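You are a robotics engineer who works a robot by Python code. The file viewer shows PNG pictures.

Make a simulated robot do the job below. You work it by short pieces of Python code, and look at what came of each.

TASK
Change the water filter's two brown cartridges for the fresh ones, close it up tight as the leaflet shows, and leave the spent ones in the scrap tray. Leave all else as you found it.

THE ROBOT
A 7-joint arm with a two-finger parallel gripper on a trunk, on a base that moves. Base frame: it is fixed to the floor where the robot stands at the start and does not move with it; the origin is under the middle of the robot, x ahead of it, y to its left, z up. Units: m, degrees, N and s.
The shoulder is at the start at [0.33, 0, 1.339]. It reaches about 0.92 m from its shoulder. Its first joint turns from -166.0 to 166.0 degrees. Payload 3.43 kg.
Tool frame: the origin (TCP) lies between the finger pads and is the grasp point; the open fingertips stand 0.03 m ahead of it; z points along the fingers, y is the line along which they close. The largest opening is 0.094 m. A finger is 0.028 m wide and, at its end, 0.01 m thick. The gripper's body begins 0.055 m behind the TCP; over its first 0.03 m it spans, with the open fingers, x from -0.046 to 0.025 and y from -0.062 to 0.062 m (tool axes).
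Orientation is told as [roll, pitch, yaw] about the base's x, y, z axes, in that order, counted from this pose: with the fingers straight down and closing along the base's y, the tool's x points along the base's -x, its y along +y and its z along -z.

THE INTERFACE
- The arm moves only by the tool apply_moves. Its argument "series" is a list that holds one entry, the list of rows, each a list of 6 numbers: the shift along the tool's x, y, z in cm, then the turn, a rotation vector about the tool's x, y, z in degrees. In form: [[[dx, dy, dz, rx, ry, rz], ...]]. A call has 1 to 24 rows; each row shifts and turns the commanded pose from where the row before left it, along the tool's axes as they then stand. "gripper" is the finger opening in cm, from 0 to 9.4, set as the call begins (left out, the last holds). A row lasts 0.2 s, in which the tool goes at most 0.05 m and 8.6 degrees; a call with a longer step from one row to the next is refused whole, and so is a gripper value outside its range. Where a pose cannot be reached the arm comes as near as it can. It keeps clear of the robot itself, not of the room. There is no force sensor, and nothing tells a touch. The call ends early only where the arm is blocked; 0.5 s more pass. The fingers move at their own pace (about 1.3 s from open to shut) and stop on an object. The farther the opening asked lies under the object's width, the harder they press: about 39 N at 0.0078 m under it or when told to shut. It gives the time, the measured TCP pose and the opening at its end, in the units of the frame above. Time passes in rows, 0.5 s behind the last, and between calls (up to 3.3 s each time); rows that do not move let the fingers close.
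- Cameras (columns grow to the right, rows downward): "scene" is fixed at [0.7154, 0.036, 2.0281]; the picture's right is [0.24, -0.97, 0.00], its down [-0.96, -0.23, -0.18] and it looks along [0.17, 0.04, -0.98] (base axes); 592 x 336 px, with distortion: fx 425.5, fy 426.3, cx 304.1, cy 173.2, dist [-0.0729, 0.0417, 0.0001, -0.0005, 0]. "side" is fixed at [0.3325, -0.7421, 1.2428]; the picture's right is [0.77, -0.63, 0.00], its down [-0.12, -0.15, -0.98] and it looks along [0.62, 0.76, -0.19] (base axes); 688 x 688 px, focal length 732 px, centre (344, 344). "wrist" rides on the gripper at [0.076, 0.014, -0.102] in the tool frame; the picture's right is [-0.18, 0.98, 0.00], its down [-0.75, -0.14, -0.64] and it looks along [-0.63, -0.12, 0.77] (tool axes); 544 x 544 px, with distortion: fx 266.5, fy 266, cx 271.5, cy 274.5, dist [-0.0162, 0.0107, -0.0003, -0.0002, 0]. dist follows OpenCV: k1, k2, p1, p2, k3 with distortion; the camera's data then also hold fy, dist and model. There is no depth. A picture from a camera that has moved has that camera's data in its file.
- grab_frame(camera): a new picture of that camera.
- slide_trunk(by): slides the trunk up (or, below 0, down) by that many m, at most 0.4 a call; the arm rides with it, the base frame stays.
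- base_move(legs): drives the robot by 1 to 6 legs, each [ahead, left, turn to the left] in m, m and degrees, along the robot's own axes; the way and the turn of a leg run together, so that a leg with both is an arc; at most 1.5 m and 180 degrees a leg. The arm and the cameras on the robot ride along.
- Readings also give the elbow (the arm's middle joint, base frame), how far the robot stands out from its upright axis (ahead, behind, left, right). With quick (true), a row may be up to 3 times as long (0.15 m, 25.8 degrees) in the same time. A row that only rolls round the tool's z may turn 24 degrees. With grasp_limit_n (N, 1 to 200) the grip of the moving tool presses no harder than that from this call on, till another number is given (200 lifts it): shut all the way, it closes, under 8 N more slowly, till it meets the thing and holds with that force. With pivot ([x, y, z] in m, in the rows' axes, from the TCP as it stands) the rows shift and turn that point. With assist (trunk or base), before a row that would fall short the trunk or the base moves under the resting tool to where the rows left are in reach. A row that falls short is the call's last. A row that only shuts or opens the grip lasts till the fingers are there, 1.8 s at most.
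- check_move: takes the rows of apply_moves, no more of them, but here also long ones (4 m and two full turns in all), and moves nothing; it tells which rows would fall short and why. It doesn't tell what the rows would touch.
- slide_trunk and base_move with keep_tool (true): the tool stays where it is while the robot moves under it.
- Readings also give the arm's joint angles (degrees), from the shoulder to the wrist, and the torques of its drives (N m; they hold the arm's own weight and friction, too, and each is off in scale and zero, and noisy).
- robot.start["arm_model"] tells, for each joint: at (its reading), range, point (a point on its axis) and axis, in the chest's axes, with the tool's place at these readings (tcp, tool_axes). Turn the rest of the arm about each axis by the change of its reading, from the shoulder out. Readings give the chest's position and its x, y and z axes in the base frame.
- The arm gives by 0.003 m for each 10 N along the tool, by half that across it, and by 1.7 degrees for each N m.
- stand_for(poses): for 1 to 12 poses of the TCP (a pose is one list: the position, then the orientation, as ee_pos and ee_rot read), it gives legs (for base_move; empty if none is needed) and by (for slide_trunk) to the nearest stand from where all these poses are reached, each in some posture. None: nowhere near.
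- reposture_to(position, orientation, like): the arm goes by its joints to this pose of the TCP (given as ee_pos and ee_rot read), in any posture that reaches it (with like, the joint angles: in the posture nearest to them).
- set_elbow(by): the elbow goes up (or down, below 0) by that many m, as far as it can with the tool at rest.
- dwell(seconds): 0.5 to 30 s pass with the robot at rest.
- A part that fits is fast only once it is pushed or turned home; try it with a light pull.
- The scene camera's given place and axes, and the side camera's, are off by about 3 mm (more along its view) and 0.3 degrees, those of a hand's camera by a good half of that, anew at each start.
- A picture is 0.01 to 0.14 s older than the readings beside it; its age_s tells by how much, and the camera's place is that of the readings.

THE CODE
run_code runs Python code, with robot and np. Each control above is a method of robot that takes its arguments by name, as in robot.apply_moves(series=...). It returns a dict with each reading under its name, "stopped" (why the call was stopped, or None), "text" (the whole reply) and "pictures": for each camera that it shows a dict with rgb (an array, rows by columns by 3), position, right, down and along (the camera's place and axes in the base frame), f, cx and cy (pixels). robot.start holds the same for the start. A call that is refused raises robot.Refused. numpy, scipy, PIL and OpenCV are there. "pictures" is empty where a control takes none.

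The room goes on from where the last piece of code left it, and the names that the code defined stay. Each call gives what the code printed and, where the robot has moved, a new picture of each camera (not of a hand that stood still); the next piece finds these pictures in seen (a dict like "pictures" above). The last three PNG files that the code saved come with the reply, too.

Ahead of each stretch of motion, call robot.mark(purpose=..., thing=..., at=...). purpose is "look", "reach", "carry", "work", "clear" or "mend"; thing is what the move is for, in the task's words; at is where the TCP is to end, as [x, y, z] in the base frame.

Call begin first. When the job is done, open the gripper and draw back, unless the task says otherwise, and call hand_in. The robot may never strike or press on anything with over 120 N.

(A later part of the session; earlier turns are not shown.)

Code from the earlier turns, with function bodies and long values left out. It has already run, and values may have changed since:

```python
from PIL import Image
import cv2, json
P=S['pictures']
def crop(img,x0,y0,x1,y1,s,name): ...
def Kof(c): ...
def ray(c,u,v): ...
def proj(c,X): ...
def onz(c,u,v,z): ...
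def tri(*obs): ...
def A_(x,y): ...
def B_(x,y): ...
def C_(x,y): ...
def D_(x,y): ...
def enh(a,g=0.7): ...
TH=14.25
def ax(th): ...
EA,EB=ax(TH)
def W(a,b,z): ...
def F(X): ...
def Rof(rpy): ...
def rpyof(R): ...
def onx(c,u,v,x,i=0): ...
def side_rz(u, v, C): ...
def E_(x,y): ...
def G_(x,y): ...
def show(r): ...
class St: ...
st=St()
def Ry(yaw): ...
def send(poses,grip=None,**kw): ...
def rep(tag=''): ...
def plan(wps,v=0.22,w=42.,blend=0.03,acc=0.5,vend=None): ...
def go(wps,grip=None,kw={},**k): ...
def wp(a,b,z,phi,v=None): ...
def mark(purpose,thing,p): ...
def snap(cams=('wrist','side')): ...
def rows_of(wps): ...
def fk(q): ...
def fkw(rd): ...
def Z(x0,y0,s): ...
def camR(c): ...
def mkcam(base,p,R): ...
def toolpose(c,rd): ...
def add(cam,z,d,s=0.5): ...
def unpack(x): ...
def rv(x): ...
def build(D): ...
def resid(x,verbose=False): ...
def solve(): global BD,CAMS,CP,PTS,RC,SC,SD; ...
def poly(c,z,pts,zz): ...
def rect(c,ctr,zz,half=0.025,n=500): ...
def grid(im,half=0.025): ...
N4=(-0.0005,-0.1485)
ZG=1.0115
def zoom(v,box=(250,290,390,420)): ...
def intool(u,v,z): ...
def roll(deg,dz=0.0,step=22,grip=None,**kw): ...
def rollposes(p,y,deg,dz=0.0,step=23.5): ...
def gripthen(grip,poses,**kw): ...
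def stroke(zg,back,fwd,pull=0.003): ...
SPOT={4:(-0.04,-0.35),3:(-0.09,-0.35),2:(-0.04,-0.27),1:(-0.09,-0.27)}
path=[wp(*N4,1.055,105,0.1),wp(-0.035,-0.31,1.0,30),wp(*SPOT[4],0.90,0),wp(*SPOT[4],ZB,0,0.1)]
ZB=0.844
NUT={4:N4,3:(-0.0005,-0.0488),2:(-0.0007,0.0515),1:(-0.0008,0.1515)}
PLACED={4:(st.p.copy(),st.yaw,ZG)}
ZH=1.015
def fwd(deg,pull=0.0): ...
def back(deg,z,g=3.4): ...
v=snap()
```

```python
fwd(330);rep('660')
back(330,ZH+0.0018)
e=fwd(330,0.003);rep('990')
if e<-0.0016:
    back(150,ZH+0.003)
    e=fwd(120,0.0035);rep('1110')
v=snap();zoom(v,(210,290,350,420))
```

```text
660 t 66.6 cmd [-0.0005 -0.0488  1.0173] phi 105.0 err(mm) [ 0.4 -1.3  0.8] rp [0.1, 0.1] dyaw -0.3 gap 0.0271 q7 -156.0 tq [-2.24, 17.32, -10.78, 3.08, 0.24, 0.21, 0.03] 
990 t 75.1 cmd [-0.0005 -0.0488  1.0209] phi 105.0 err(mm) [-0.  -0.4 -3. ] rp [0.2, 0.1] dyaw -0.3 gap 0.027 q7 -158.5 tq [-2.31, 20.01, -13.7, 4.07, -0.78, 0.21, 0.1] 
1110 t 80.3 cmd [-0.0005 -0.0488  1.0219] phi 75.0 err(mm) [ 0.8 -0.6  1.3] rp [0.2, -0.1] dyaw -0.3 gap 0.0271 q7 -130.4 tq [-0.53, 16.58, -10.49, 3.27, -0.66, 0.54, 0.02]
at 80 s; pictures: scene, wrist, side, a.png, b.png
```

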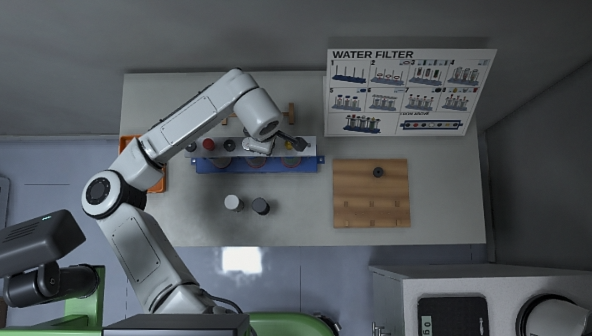

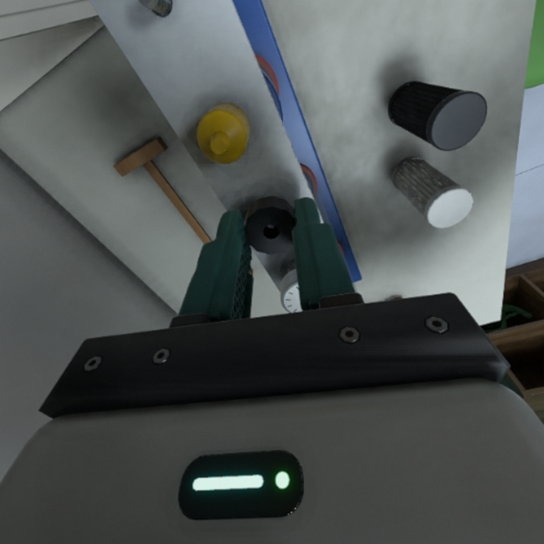

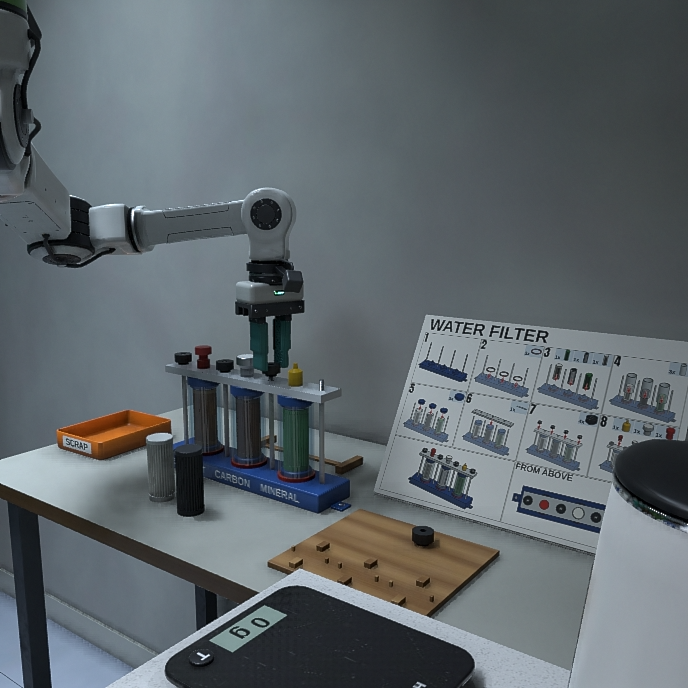

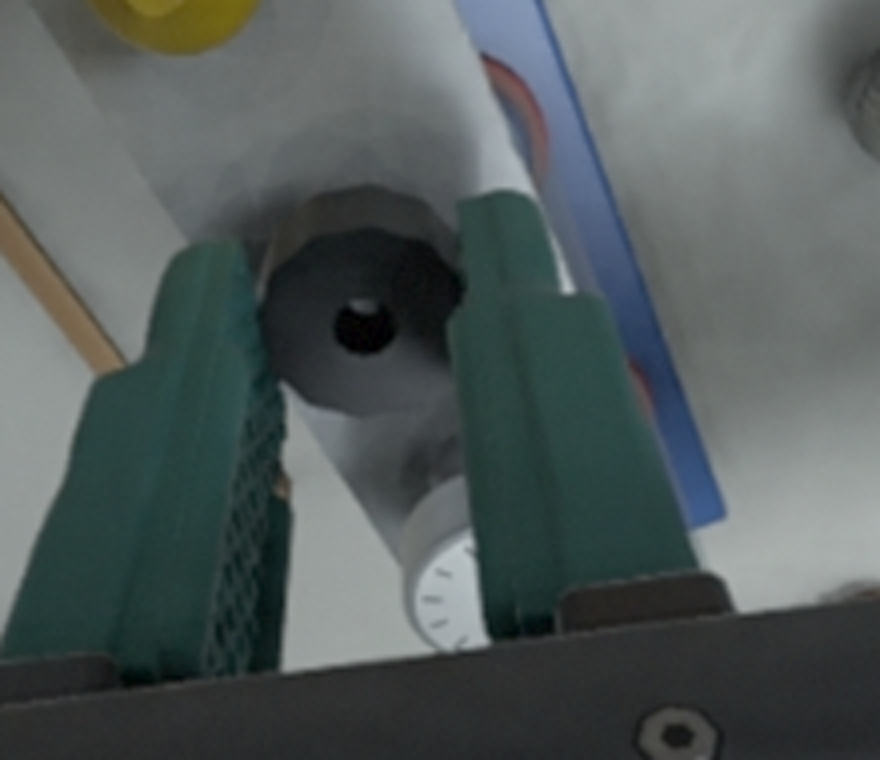

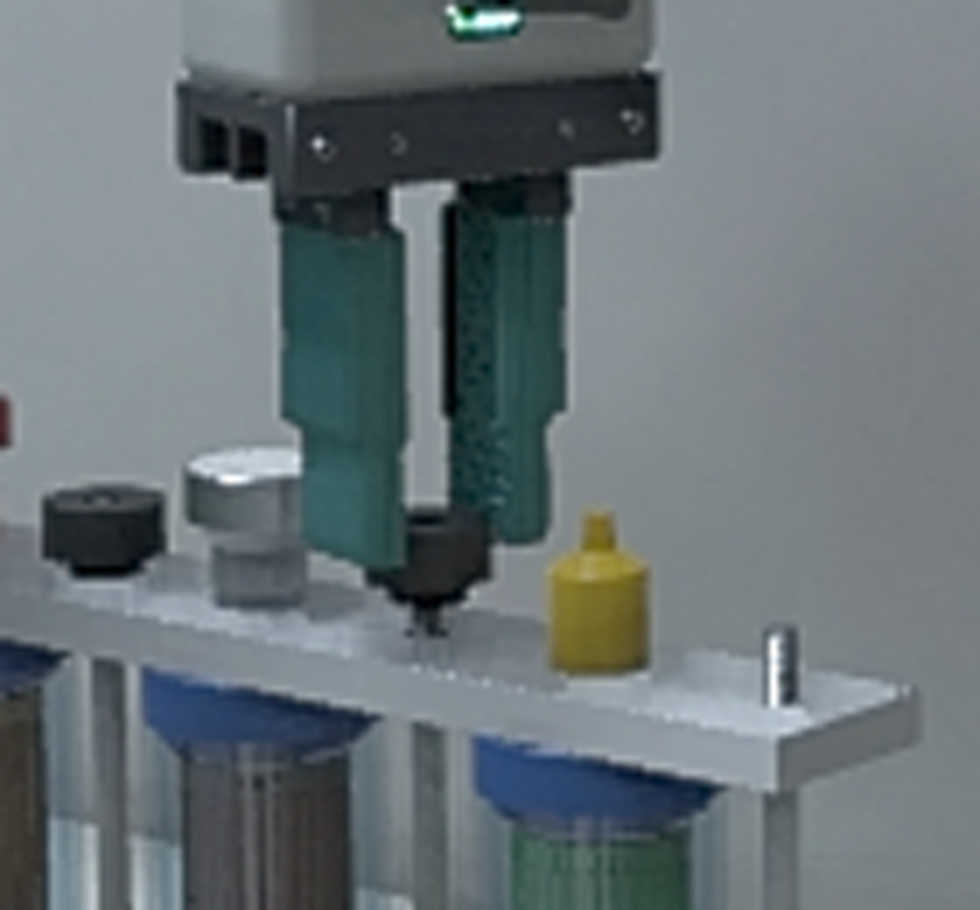

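```python
def park(n,name,zb,phi=-45):
    ph=st.yaw-TH; a,b=NUT[n]
    mark('carry',name,W(*SPOT[n],zb))
    go([wp(a,b,1.065,ph,0.1),wp(-0.05,-0.25,1.05,phi+0.35*(ph-phi)),wp(*SPOT[n],0.90,phi),wp(*SPOT[n],zb,phi,0.1)],blend=[0.018,0.06,0.03])
    print(st.last['elbow']); PLACED[n]=(st.p.copy(),st.yaw)
    v=snap()
    return v
def tonut(n,name,z,phi,old):
    ph=st.yaw-TH; a,b,_=F(st.p)
    mark('clear',old,st.p); send([(st.p.copy(),st.yaw)],grip=3.5)
    mark('reach',name,W(*NUT[n],z))
    go([wp(a,b,0.93,ph-10),wp(-0.04,-0.24,1.06,ph+0.35*(phi-ph)),wp(*NUT[n],1.06,phi+5),wp(*NUT[n],1.035,phi,0.1),wp(*NUT[n],z,phi,0.06)],blend=[0.04,0.05,0.015,0.005])
    print(st.last['elbow'],st.last['joint angles'])
park(3,'third nut',0.8478)
tonut(2,'second nut',ZH,-195,'third nut')
v=snap();zoom(v,(160,280,300,410))
```

```text
20 rows t 84.6 cmd [-0.09   -0.35    0.8478] phi -45.0 err(mm) [0.8 0.6 1.8] rp [-0.3, -0.2] dyaw -0.2 gap 0.0271 q7 -39.0 tq [-1.24, 18.81, -9.16, 4.38, -0.93, 0.17, 0.0] 
[0.8523, 0.1779, 1.1607]
22 rows t 90.3 cmd [-0.0007  0.0515  1.015 ] phi -195.0 err(mm) [ 1.6 -1.2  2.2] rp [0.0, 0.0] dyaw -0.1 gap 0.0352 q7 149.6 tq [-0.54, 17.51, -10.31, 2.41, -0.99, 0.26, 0.08] 
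[0.6587, 0.4716, 1.2675] [-61.0, 80.2, 99.6, 105.0, -78.0, -83.4, 149.6]
at 90 s; pictures: scene, wrist, side, a.png, b.png
```

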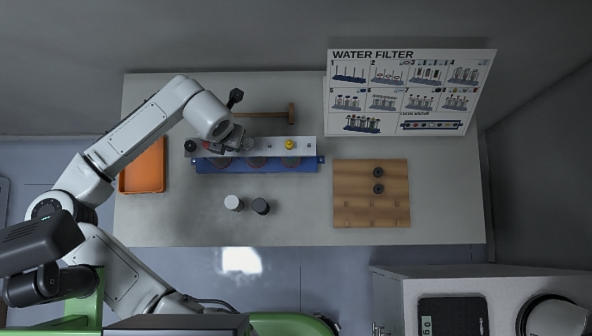

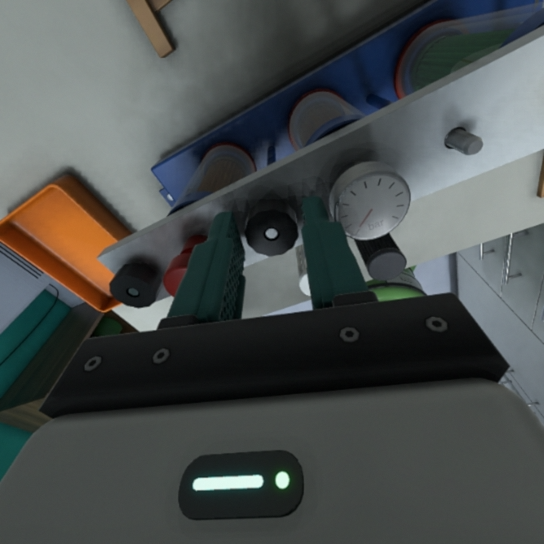

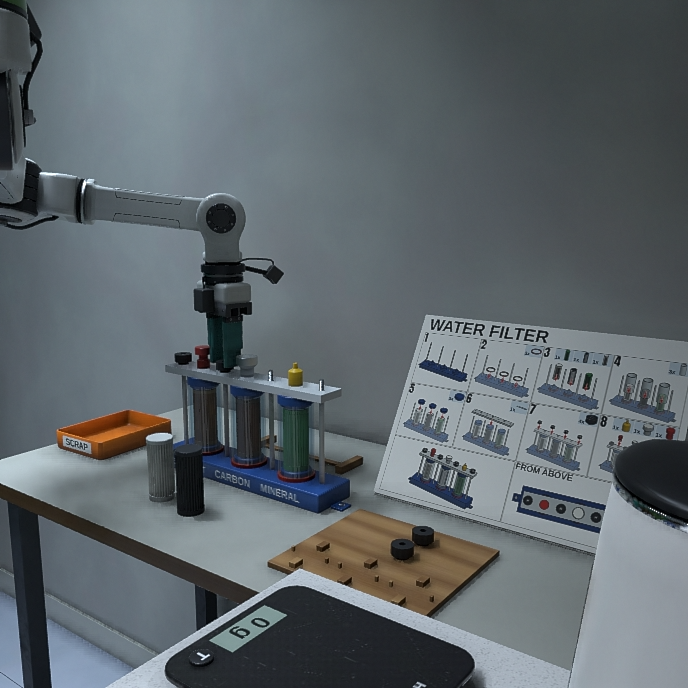

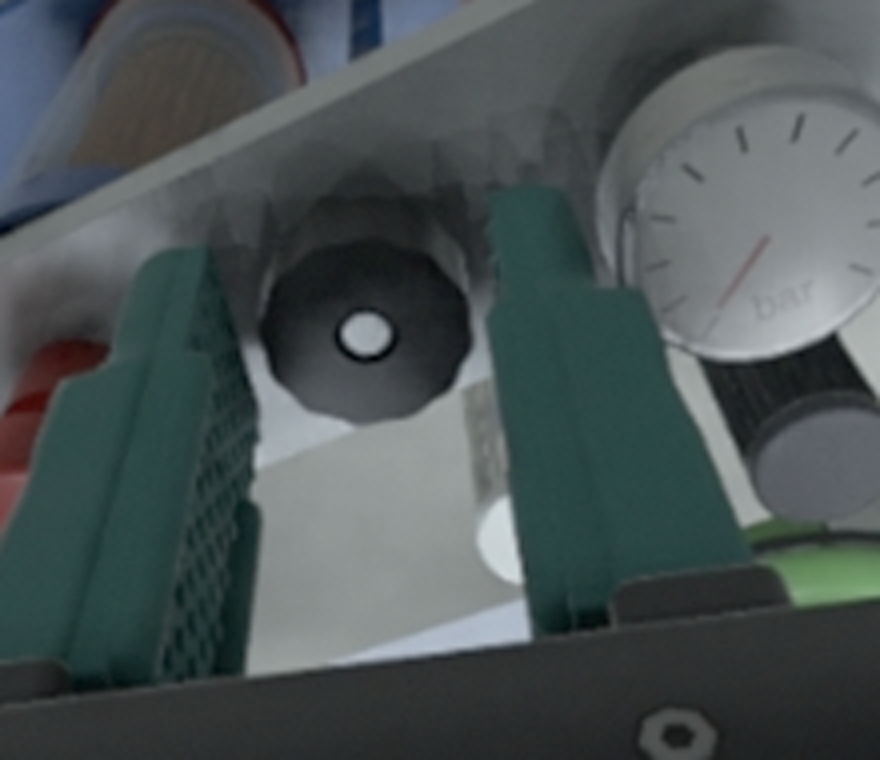

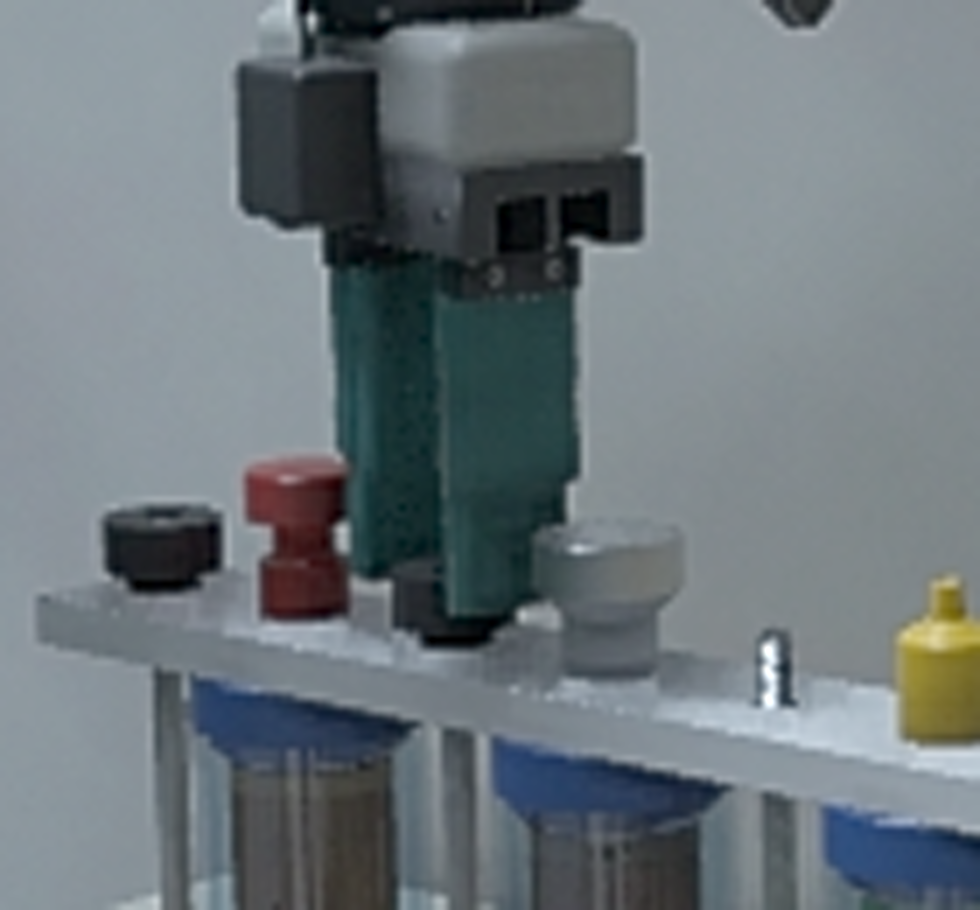

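```python
def unscrew(name,z,strokes,backs):
    mark('work',name,st.p); t=0
    for i,s in enumerate(strokes):
        last=i==len(strokes)-1
        e=fwd(s,0.0035 if last else 0); t+=s; rep(str(t))
        if st.last['stopped']: return None
        if not last:
            back(backs[i],z+t/360*0.00125-0.0006)
            if st.last['stopped']: return None
    return e
e=unscrew('second nut',ZH,[300,270,270,270],[300,270,270])
v=snap();zoom(v,(160,280,300,410))
```

```text
300 t 94.2 cmd [-0.0007  0.0515  1.016 ] phi 105.0 err(mm) [ 1.  -1.9  2. ] rp [0.2, 0.2] dyaw 0.1 gap 0.0272 q7 -144.7 tq [-1.89, 17.92, -11.29, 2.95, -0.17, 0.1, 0.04] 
570 t 101.7 cmd [-0.0007  0.0515  1.0164] phi 75.0 err(mm) [-0.3 -0.6  1.7] rp [0.1, 0.4] dyaw -0.2 gap 0.0271 q7 -114.4 tq [-1.5, 17.79, -10.47, 3.2, 0.14, 0.25, 0.05] 
840 t 109.0 cmd [-0.0007  0.0515  1.0173] phi 75.0 err(mm) [ 0.5 -1.3  3.3] rp [0.2, 0.6] dyaw -0.2 gap 0.0271 q7 -114.8 tq [-1.7, 18.45, -11.57, 2.52, 0.19, 0.78, 0.1] 
1110 t 116.5 cmd [-0.0007  0.0515  1.0218] phi 75.0 err(mm) [ 0.7 -1.   2.2] rp [0.4, 0.2] dyaw -0.2 gap 0.0269 q7 -115.4 tq [-0.35, 17.15, -10.63, 3.34, -0.42, 0.64, 0.03]
at 116 s; pictures: scene, wrist, side, a.png, b.png
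```

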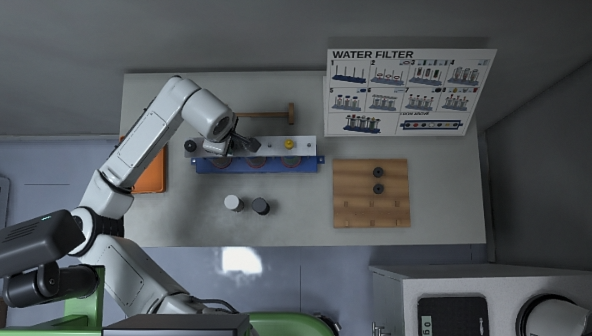

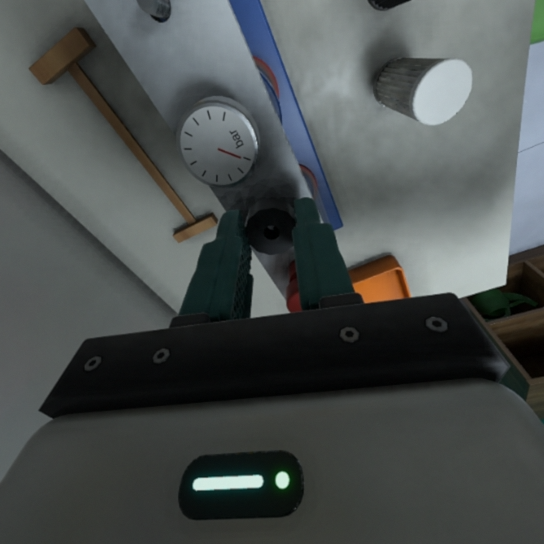

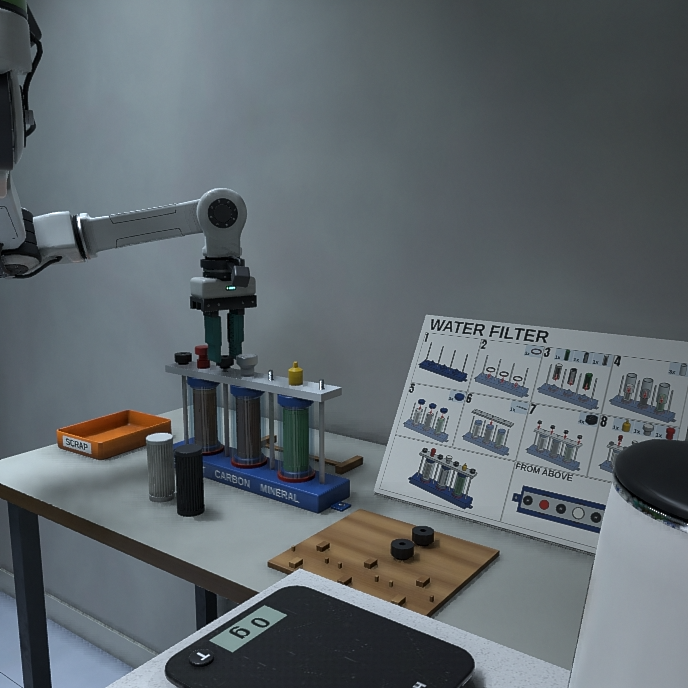

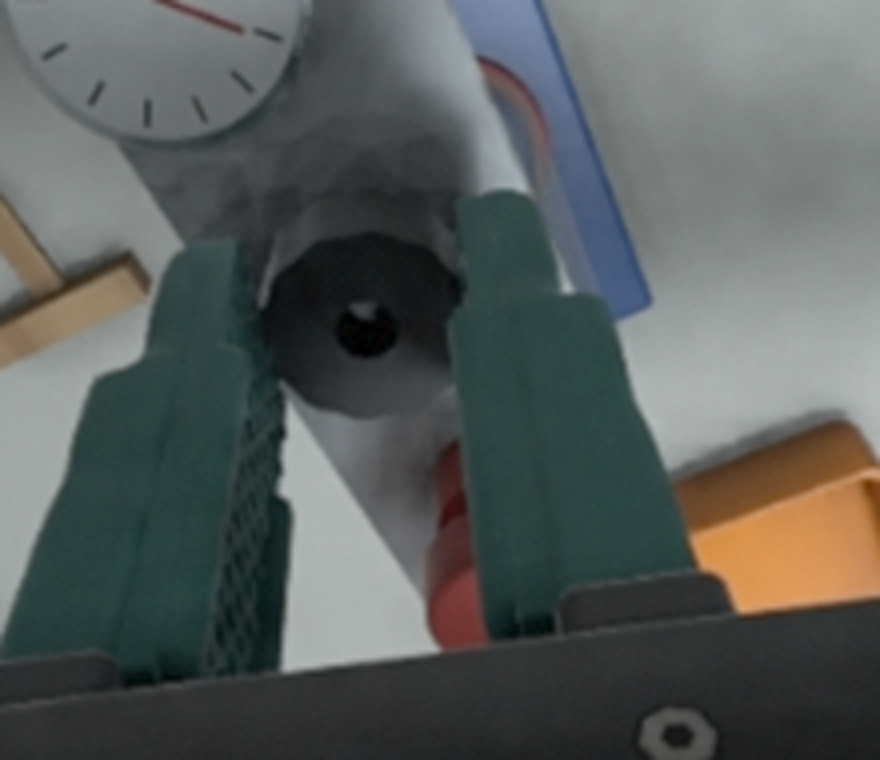

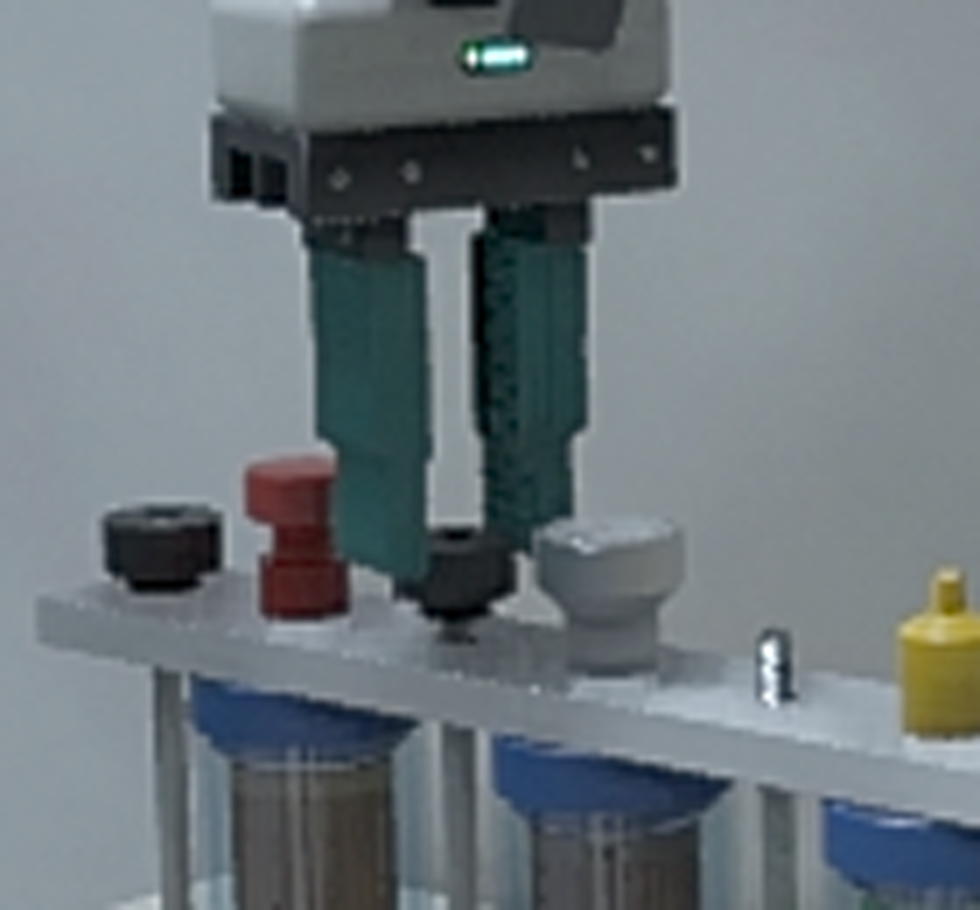

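```python
ims=[enh(x[335:415,160:350].astype(float),0.7) for x in (P['side']['rgb'],st.views[-2]['side']['rgb'],st.views[-1]['side']['rgb'])]
Image.fromarray(cv2.resize(np.vstack(ims),None,fx=6,fy=6,interpolation=cv2.INTER_CUBIC)).save('a.png')
```

```text
at 116 s; pictures: a.png
```

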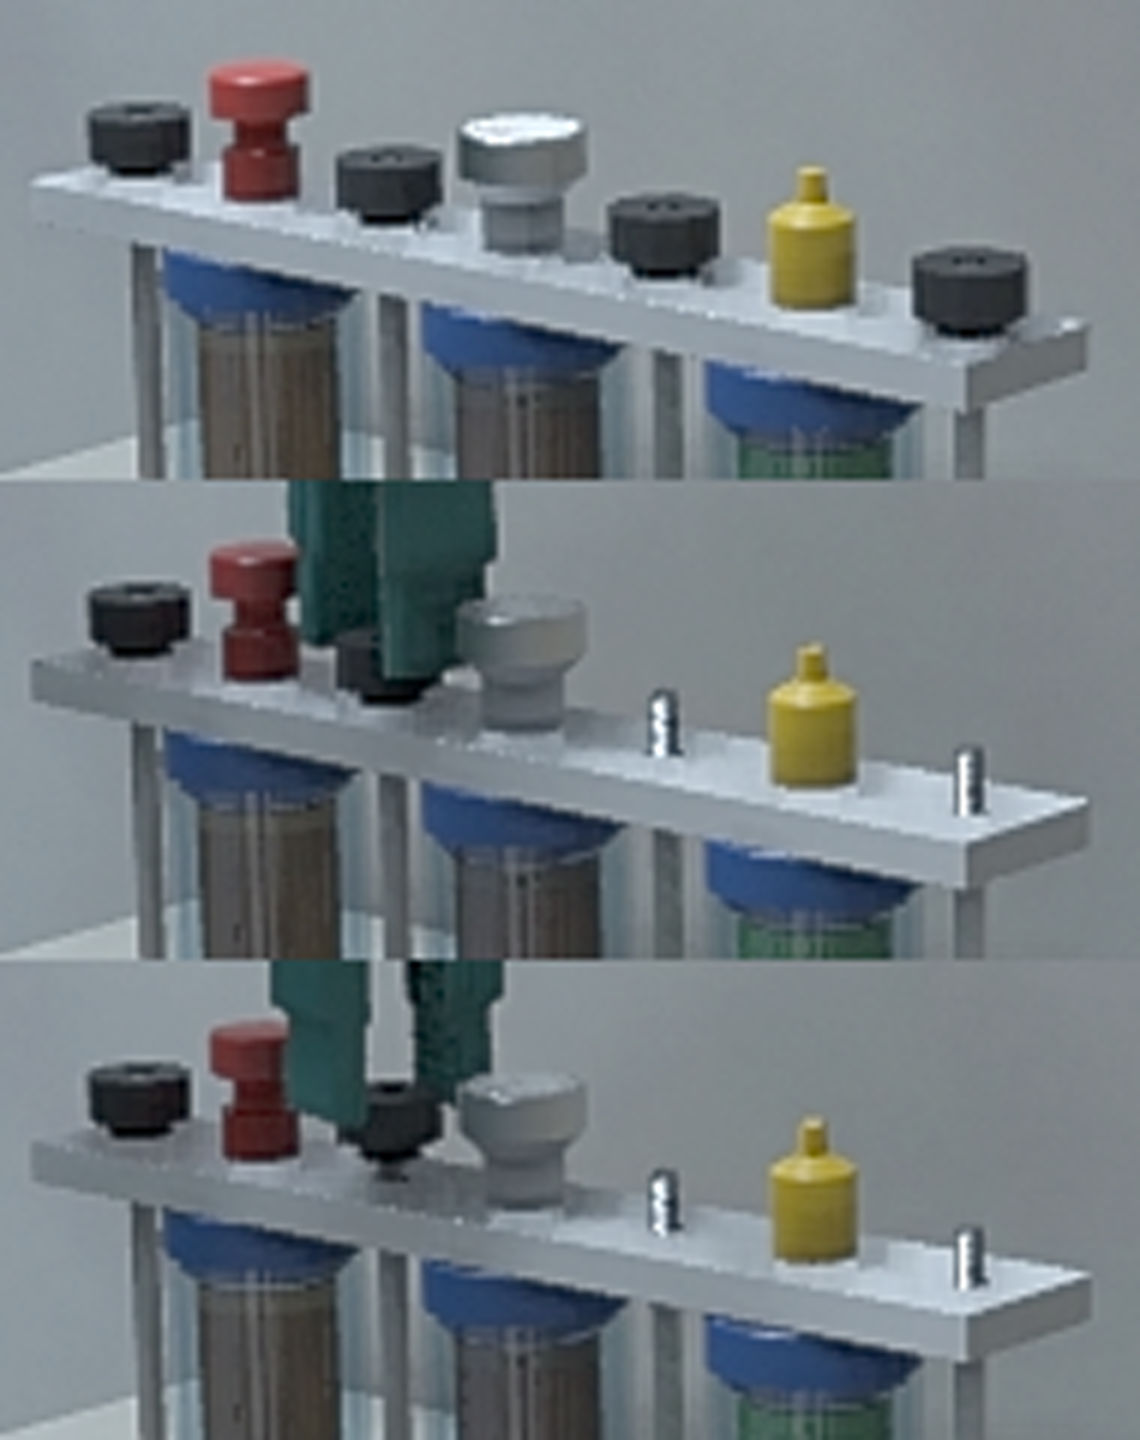

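```python
park(2,'second nut',0.8478)
print(robot.check_move(series=rows_of([wp(-0.04,-0.24,1.06,-100),wp(*NUT[1],1.06,-195),wp(*NUT[1],ZH,-195)]))['text'])
tonut(1,'left-hand nut',ZH-0.001,-195,'second nut')
v=snap();zoom(v,(120,280,260,410))
```

```text
20 rows t 120.9 cmd [-0.04   -0.27    0.8478] phi -45.0 err(mm) [ 0.2 -1.   3.1] rp [0.0, 0.3] dyaw -0.1 gap 0.0269 q7 -29.7 tq [-0.73, 18.15, -9.3, 4.69, -0.94, 0.21, 0.01] 
[0.8369, 0.2478, 1.1548]
every row is in reach
22 rows t 126.4 cmd [-0.0008  0.1515  1.014 ] phi -195.0 err(mm) [ 2.8 -0.6  3.4] rp [0.2, 0.3] dyaw -0.2 gap 0.0351 q7 165.8 tq [-0.37, 18.27, -10.26, 2.54, -0.92, 0.2, 0.05] 
[0.59, 0.4907, 1.2631] [-71.9, 79.9, 98.1, 100.0, -78.7, -83.7, 165.8]
at 126 s; pictures: scene, wrist, side, a.png, b.png
```

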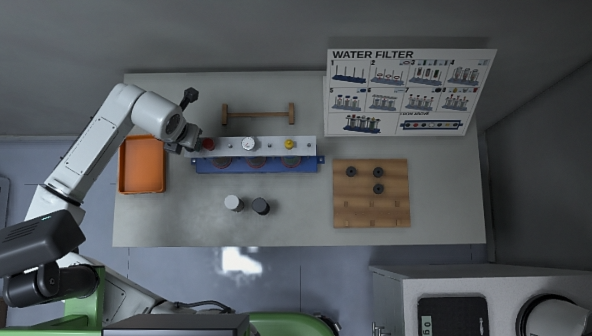

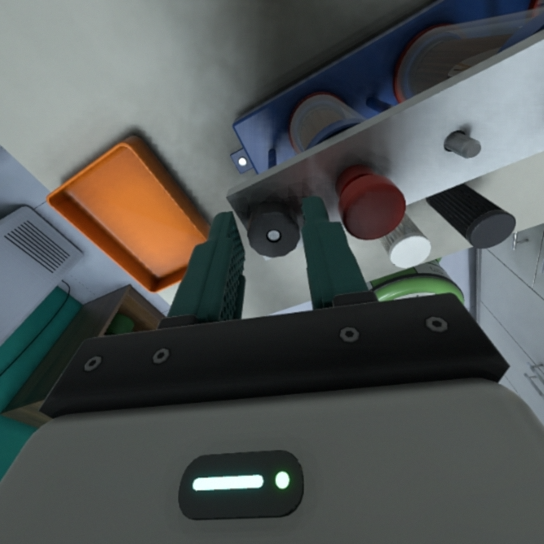

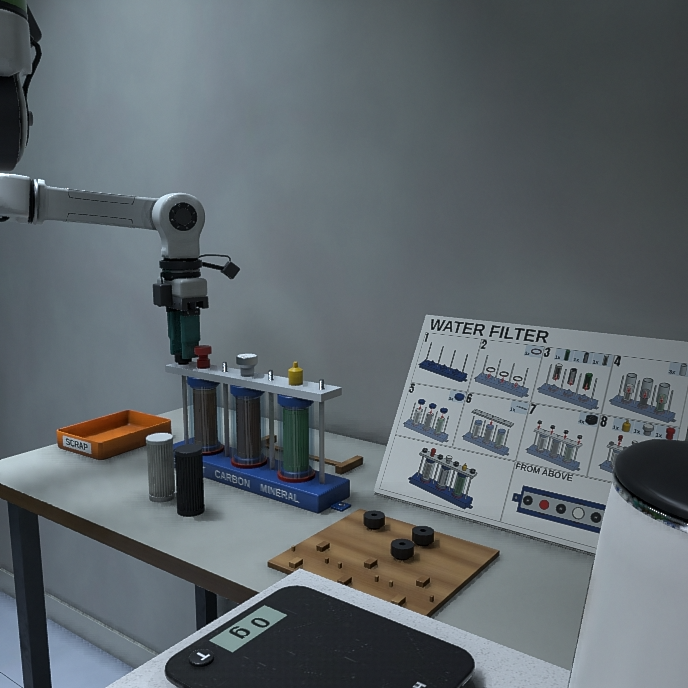

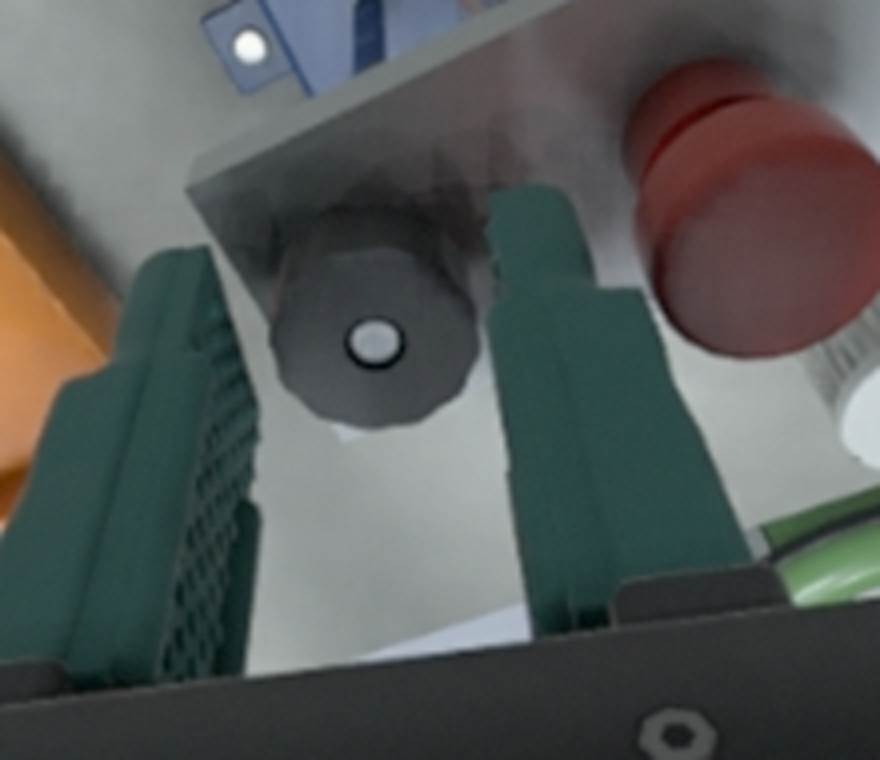

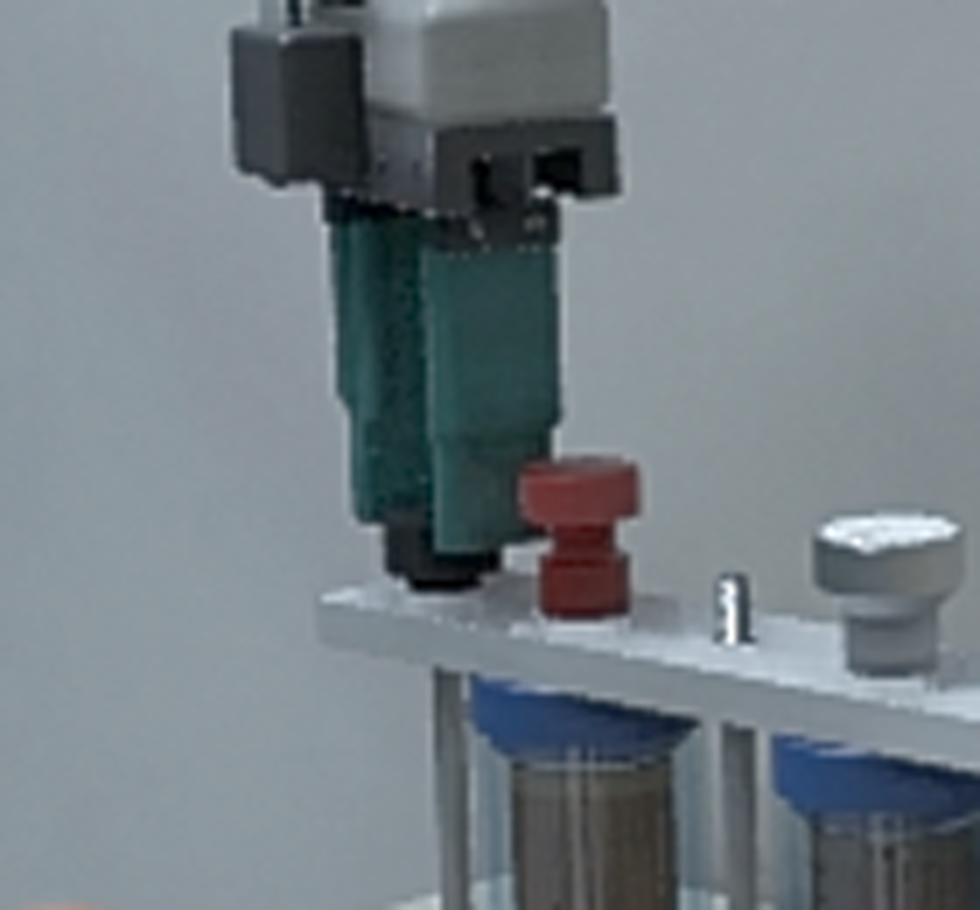

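```python
L=st.log
ch=np.array([l[2]['chest position'] for l in L]);print(ch.mean(0),ch.std(0))
CH=ch.mean(0);CA=np.mean([np.array(l[2]['chest axes']).T for l in L],0)
for p,y,o in L:
    pf,Rf=fk(o['joint angles']);pf=CH+CA@pf;Rf=CA@Rf
    e=np.array(o['ee_pos'])-p;ef=pf-p
    print(o['clock'],'%.0f'%(y-TH),o['finger_gap'],np.round([e@EA*1e3,e@EB*1e3,e[2]*1e3],1),np.round([ef@EA*1e3,ef@EB*1e3,ef[2]*1e3],1),o['ee_rot'][:2],np.round(rpyof(Rf)[:2],2),np.round(Rf[:2,2]*57.3,2),round(o['chest position'][2],4),o['trunk travel left (down, up)'])
```

```text
[0.5303 0.1312 1.3377] [0.0005 0.0007 0.0024]
6.1 -100 0.0455 [-0.6 -1.6  0.5] [-1.  -1.7 -1.6] [0.1, -0.1] [ 0.09 -0.02] [ 0.09 -0.01] 1.3399 [-0.534, 0.076]
9.1 -190 0.0455 [ 0.4 -0.6 -0.4] [ 0.3 -1.  -2.5] [-0.1, -0.4] [-0.16 -0.4 ] [-0.41  0.13] 1.3394 [-0.534, 0.076]
11.0 -225 0.0388 [-0.9 -1.7 -0.2] [-1.2 -1.8  0.5] [0.1, 0.0] [0.09 0.18] [ 0.11 -0.17] 1.3362 [-0.534, 0.076]
11.7 -225 0.0271 [-0.9  0.2  0.7] [-0.3  0.3  0.9] [0.0, 0.1] [-0.05  0.11] [ 0.12 -0.02] 1.3362 [-0.534, 0.076]
13.6 -105 0.0271 [-0.1 -2.5 -0.7] [ 0.2 -1.6 -0.4] [0.0, 0.1] [0.02 0.12] [0.02 0.12] 1.3372 [-0.534, 0.076]
15.9 75 0.0271 [ 0.5  0.7 -3.8] [ 1.  0. -4.] [-0.3, -0.2] [-0.31 -0.25] [0.31 0.25] 1.3406 [-0.534, 0.076]
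19.8 -225 0.036 [-0.9 -2.2  0. ] [-0.7 -0.7 -0.9] [-0.2, 0.1] [-0.24 -0.03] [0.1  0.22] 1.3381 [-0.534, 0.076]
22.4 -75 0.0271 [ 1.9 -2.1 -1.5] [ 0.9 -1.  -2.6] [-0.1, 0.1] [-0.04 -0.02] [-0.03 -0.04] 1.3385 [-0.534, 0.076]
24.3 75 0.0271 [ 1.1 -0.5 -2.2] [ 0.5 -0.3 -2.7] [-0.2, 0.0] [-0.15 -0.04] [0.15 0.04] 1.3384 [-0.534, 0.076]
28.3 -225 0.0361 [ 0.8 -0.9  0.7] [ 0.6 -0.8 -1.9] [0.1, -0.2] [ 0.11 -0.08] [-0.12 -0.05] 1.3407 [-0.534, 0.076]
31.0 -75 0.0268 [ 1.  -0.7 -3. ] [ 0.4  0.2 -4. ] [0.1, 0.0] [0.16 0.1 ] [0.09 0.16] 1.3391 [-0.534, 0.076]
32.9 75 0.0268 [ 0.8  0.1 -3.9] [ 0.8 -0.7 -2.8] [0.1, -0.1] [-0.04 -0.14] [0.04 0.14] 1.3376 [-0.534, 0.076]
36.9 -225 0.036 [ 0.1 -1.1 -0.6] [-0.1 -1.  -4.9] [-0.1, 0.1] [-0.08  0.11] [0.14 0.01] 1.342 [-0.534, 0.076]
41.4 105 0.0268 [ 0.3  0.1 -0.2] [ 0.7 -0.1  0. ] [0.2, 0.1] [0.1  0.08] [-0.05 -0.12] 1.3377 [-0.534, 0.076]
45.4 0 0.0268 [-0.2  0.7  1.9] [-1.4  0.2 -0.8] [0.2, 0.2] [0.1  0.16] [-0.18  0.06] 1.3404 [-0.534, 0.076]
46.7 0 0.0351 [-1.7  0.6  0.8] [-0.3  0.6 -1.3] [0.2, 0.2] [0.11 0.11] [-0.14  0.08] 1.3403 [-0.534, 0.076]
52.0 -192 0.0351 [0.6 0.2 0.2] [ 1.5  0.6 -1.9] [0.2, 0.1] [0.2  0.18] [ 0.18 -0.2 ] 1.3403 [-0.534, 0.076]
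53.8 -225 0.0351 [ 1.2 -0.5 -0.5] [-0.4  0.2  0. ] [-0.1, 0.0] [-0.09 -0.09] [-0.03  0.12] 1.3378 [-0.534, 0.076]
58.0 105 0.0274 [ 0.7  0.  -0.1] [ 0.4  0.2 -0.2] [0.0, 0.0] [-0.   -0.12] [-0.06  0.11] 1.3377 [-0.534, 0.076]
62.4 -225 0.0341 [ 1.9 -0.9  2. ] [ 1.8  0.4 -4.4] [0.0, 0.0] [-0.14 -0.  ] [0.07 0.12] 1.343 [-0.534, 0.076]
66.6 105 0.0271 [ 0.4 -1.3  0.8] [ 0.6 -1.3 -5.1] [0.1, 0.1] [0.13 0.11] [-0.06 -0.16] 1.3429 [-0.539, 0.071]
70.9 -225 0.0341 [ 0.8 -1.   1.3] [ 0.7 -0.6  3.9] [-0.3, 0.0] [-0.26 -0.01] [0.13 0.23] 1.3365 [-0.539, 0.071]
75.1 105 0.027 [-0.  -0.4 -3. ] [ 0.7 -0.4 -0.1] [0.2, 0.1] [0.28 0.15] [-0.17 -0.27] 1.3361 [-0.531, 0.079]
77.8 -45 0.0336 [ 1.5 -1.3  2.7] [ 1.4 -1.   3.5] [0.1, 0.1] [0.26 0.08] [0.07 0.26] 1.3361 [-0.531, 0.079]
80.3 75 0.0271 [ 0.8 -0.6  1.3] [1.7 0.3 5.2] [0.2, -0.1] [ 0.3  -0.16] [-0.3   0.16] 1.3334 [-0.531, 0.079]
84.6 -45 0.0271 [0.8 0.6 1.8] [-0.1  0.   3.7] [-0.3, -0.2] [-0.17 -0.29] [ 0.16 -0.3 ] 1.3357 [-0.531, 0.079]
85.3 -45 0.0352 [-0.2  1.   1.3] [0.8 0.6 3.9] [0.0, 0.0] [ 0.04 -0.11] [ 0.11 -0.02] 1.3357 [-0.531, 0.079]
90.3 -195 0.0352 [ 1.6 -1.2  2.2] [ 2.2 -1.1  3.1] [0.0, 0.0] [ 0.02 -0.02] [-0.02 -0.02] 1.3369 [-0.531, 0.079]
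94.2 105 0.0272 [ 1.  -1.9  2. ] [ 0.9 -2.2  4. ] [0.2, 0.2] [0.24 0.11] [-0.15 -0.21] 1.3368 [-0.531, 0.079]
98.0 -195 0.034 [1.3 0.4 2.9] [ 1.2 -0.2  6.7] [-0.1, -0.1] [-0.16 -0.08] [-0.08  0.16] 1.3346 [-0.531, 0.079]
101.7 75 0.0271 [-0.3 -0.6  1.7] [ 0.9 -1.2  4.1] [0.1, 0.4] [0.03 0.33] [-0.04 -0.33] 1.3375 [-0.531, 0.079]
105.4 -195 0.034 [ 0.7 -2.3  1.7] [ 1.6 -0.7  2.8] [-0.1, -0.1] [-0.18 -0.08] [-0.08  0.18] 1.338 [-0.531, 0.079]
109.0 75 0.0271 [ 0.5 -1.3  3.3] [ 0.6 -1.1  4.9] [0.2, 0.6] [0.27 0.39] [-0.28 -0.38] 1.3361 [-0.531, 0.079]
112.8 -195 0.0342 [ 2.5 -1.9  3.9] [ 2.  -0.7  7.4] [-0.2, 0.2] [-0.28  0.04] [0.05 0.27] 1.3339 [-0.531, 0.079]
116.5 75 0.0269 [ 0.7 -1.   2.2] [ 1.2 -0.9  5.1] [0.4, 0.2] [0.4 0.2] [-0.4 -0.2] 1.3357 [-0.531, 0.079]
120.9 -45 0.0269 [ 0.2 -1.   3.1] [ 0.  -0.9  6.2] [0.0, 0.3] [-0.05  0.24] [-0.24  0.08] 1.3352 [-0.531, 0.079]
121.6 -45 0.0351 [ 0.6 -1.   4.5] [ 0.8 -0.4  7. ] [0.0, 0.3] [-0.01  0.16] [-0.15  0.08] 1.3352 [-0.531, 0.079]
126.4 -195 0.0351 [ 2.8 -0.6  3.4] [ 4.2 -0.4  6.5] [0.2, 0.3] [0.16 0.16] [ 0.15 -0.16] 1.3355 [-0.531, 0.079]
at 126 s; pictures: none, as the robot has not moved
```

```python
def meas():
    rd=st.last; c=robot.grab_frame(camera='wrist')['pictures']['wrist']
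    p,R=toolpose(c,rd); pf,Rf=fkw(rd)
    return (2*p+pf+np.array([0.0006,0.0003,0.0]))/3,R
def sync(g=0.7,gz=None):
    p,R=meas(); d=p-st.p; st.p=st.p+d*np.array([g,g,g if gz is None else gz])
    print('sync',np.round([d@EA*1e3,d@EB*1e3,d[2]*1e3],1),np.round(rpyof(R)[:2],2))
def holepx(v,box=(250,215,295,255)): pass
print('nut in tool',intool(*Z(180,150,4)(375,343),1.0174-0.9928))
sync(0.8,1.0)
NUT={1:(-0.001,0.1507),2:(-0.0007,0.0507),3:(-0.0005,-0.0493),4:(-0.0003,-0.1494)}
mark('reach','left-hand nut',W(*NUT[1],1.0145))
send([wp(*NUT[1],1.0145,-195)]);rep()
e=unscrew('left-hand nut',1.0145,[300,270,270,270],[300,270,270])
v=snap();zoom(v,(120,280,260,410))
```

```text
nut in tool [-0.0038  0.0004  0.0246]
sync [ 3.8 -0.1  3.5] [0.18 0.16]
 t 127.0 cmd [-0.001   0.1507  1.0145] phi -195.0 err(mm) [-0.2 -1.  -0.6] rp [0.2, 0.3] dyaw -0.1 gap 0.0351 q7 165.4 tq [-0.84, 17.84, -10.27, 2.98, -0.99, 0.23, 0.07] 
300 t 130.8 cmd [-0.001   0.1507  1.0155] phi 105.0 err(mm) [-0.3 -1.4 -1.2] rp [0.2, 0.0] dyaw -0.2 gap 0.0269 q7 -129.4 tq [-0.91, 17.04, -9.83, 4.99, -1.46, -0.48, 0.1] 
570 t 138.1 cmd [-0.001   0.1507  1.0159] phi 75.0 err(mm) [0.8 1.  0.6] rp [-0.1, -0.3] dyaw -0.2 gap 0.0272 q7 -99.6 tq [0.45, 16.33, -9.92, 4.76, -1.89, -0.21, 0.14] 
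840 t 145.3 cmd [-0.001   0.1507  1.0168] phi 75.0 err(mm) [ 0.9  1.  -0.1] rp [0.0, 0.1] dyaw -0.7 gap 0.0272 q7 -98.8 tq [-0.68, 17.0, -9.76, 4.64, -1.23, -0.47, 0.12] 
1110 t 152.5 cmd [-0.001   0.1507  1.0213] phi 75.0 err(mm) [ 0.3 -0.8  1.1] rp [-0.1, -0.3] dyaw 0.2 gap 0.027 q7 -100.2 tq [0.49, 15.5, -9.06, 4.97, -1.78, -0.08, 0.11]
at 152 s; pictures: scene, wrist, side, a.png, b.png
```

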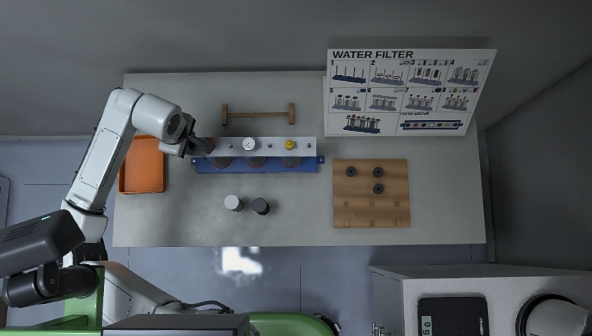

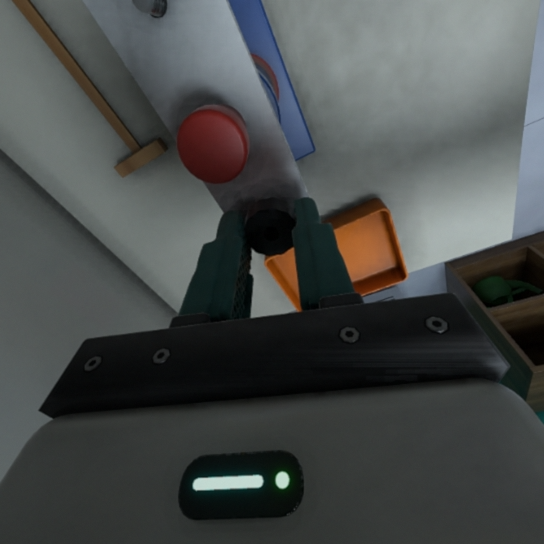

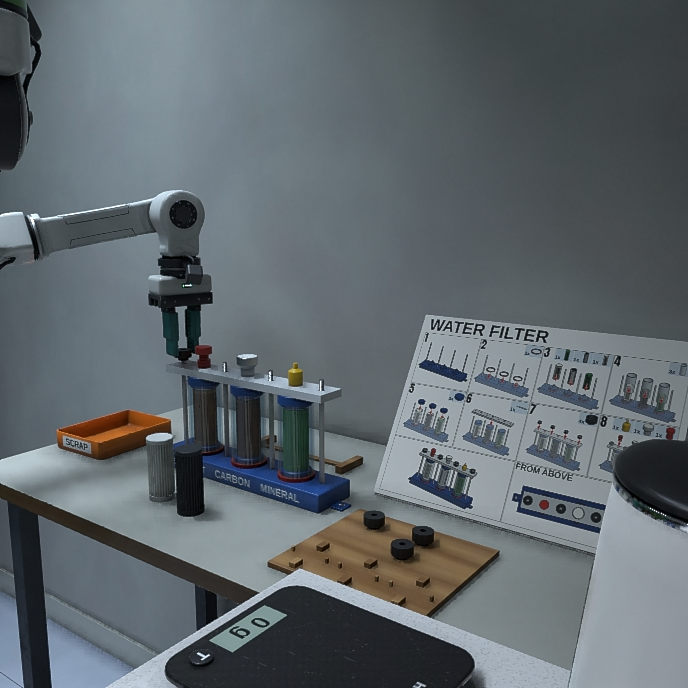

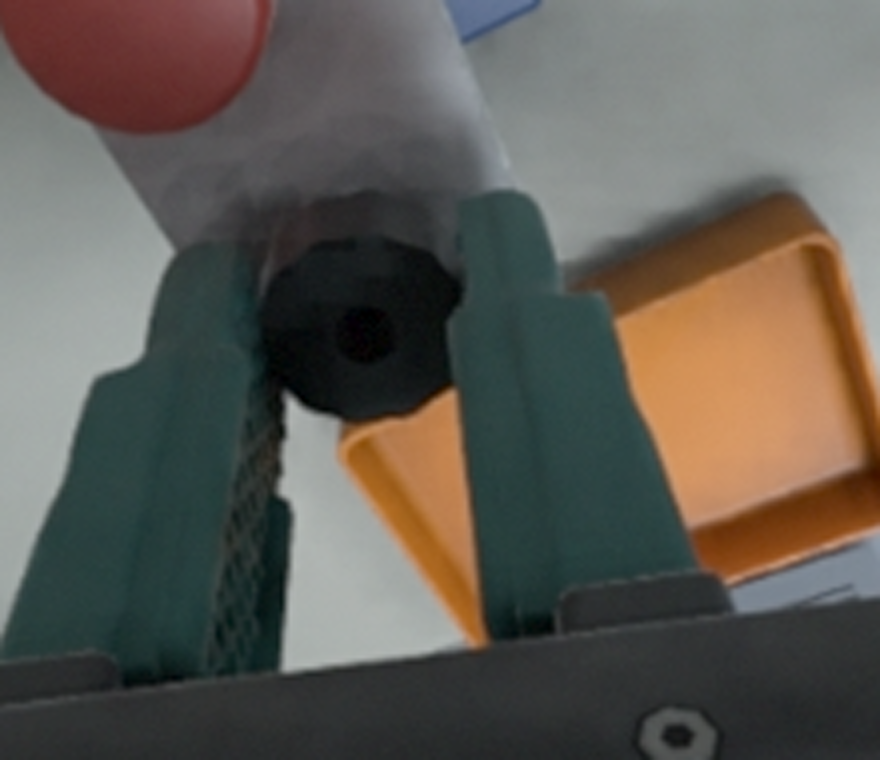

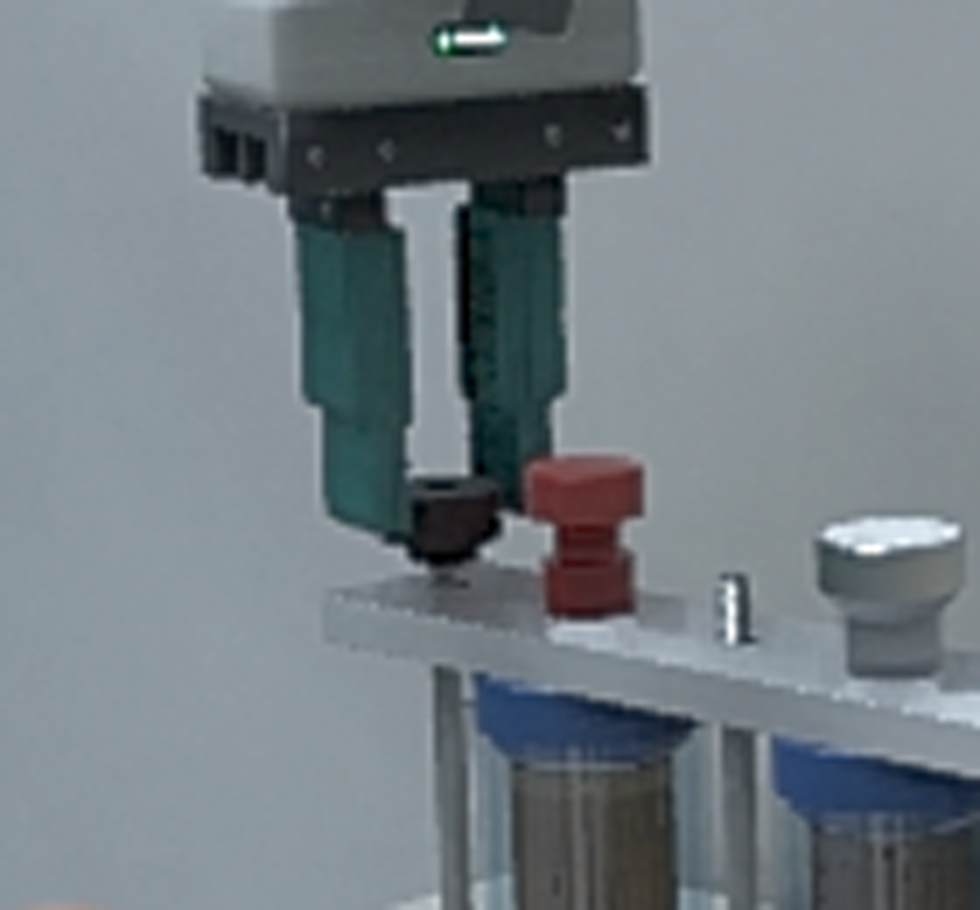

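```python
park(1,'left-hand nut',0.8475)
mark('clear','left-hand nut',st.p); send([(st.p.copy(),st.yaw)],grip=3.5)
v=snap(); sync(0.6)
a,b,_=F(st.p)
mark('reach','top bar',W(-0.0006,0.0,0.995))
ps=plan([wp(a,b,0.93,-47),wp(-0.05,-0.22,1.065,-65),wp(-0.0006,0.0,1.07,-89.9),wp(-0.0006,0.0,1.045,-89.9,0.1)],blend=[0.04,0.05,0.02])
send(ps[:3]) if False else None
# the fingers open on the way, once they have risen past the nuts
k=[i for i,(p,y) in enumerate(ps) if p[2]>0.87][0]
print(k,len(ps))
send(ps,grip=4.0); rep()
v=snap(); sync(0.6); zoom(v,(180,290,320,420))
```

```text
20 rows t 156.9 cmd [-0.09   -0.27    0.8475] phi -45.0 err(mm) [-2.7 -0.3  1.9] rp [-0.2, 0.1] dyaw -0.2 gap 0.027 q7 -37.4 tq [-0.58, 16.68, -9.43, 4.62, -0.95, 0.03, 0.03] 
[0.827, 0.2548, 1.1448]
sync [-2.3  0.3  0.5] [-0.21  0.06]
1 13
 t 160.6 cmd [-0.0006  0.      1.045 ] phi -89.9 err(mm) [-0.  -0.9  0.3] rp [-0.1, -0.2] dyaw -0.1 gap 0.0401 q7 37.0 tq [-0.22, 17.73, -10.1, 2.56, -0.96, 0.14, 0.07] 
sync [ 1.  -0.8 -0.2] [-0.06 -0.26]
at 161 s; pictures: scene, wrist, side, a.png, b.png
```

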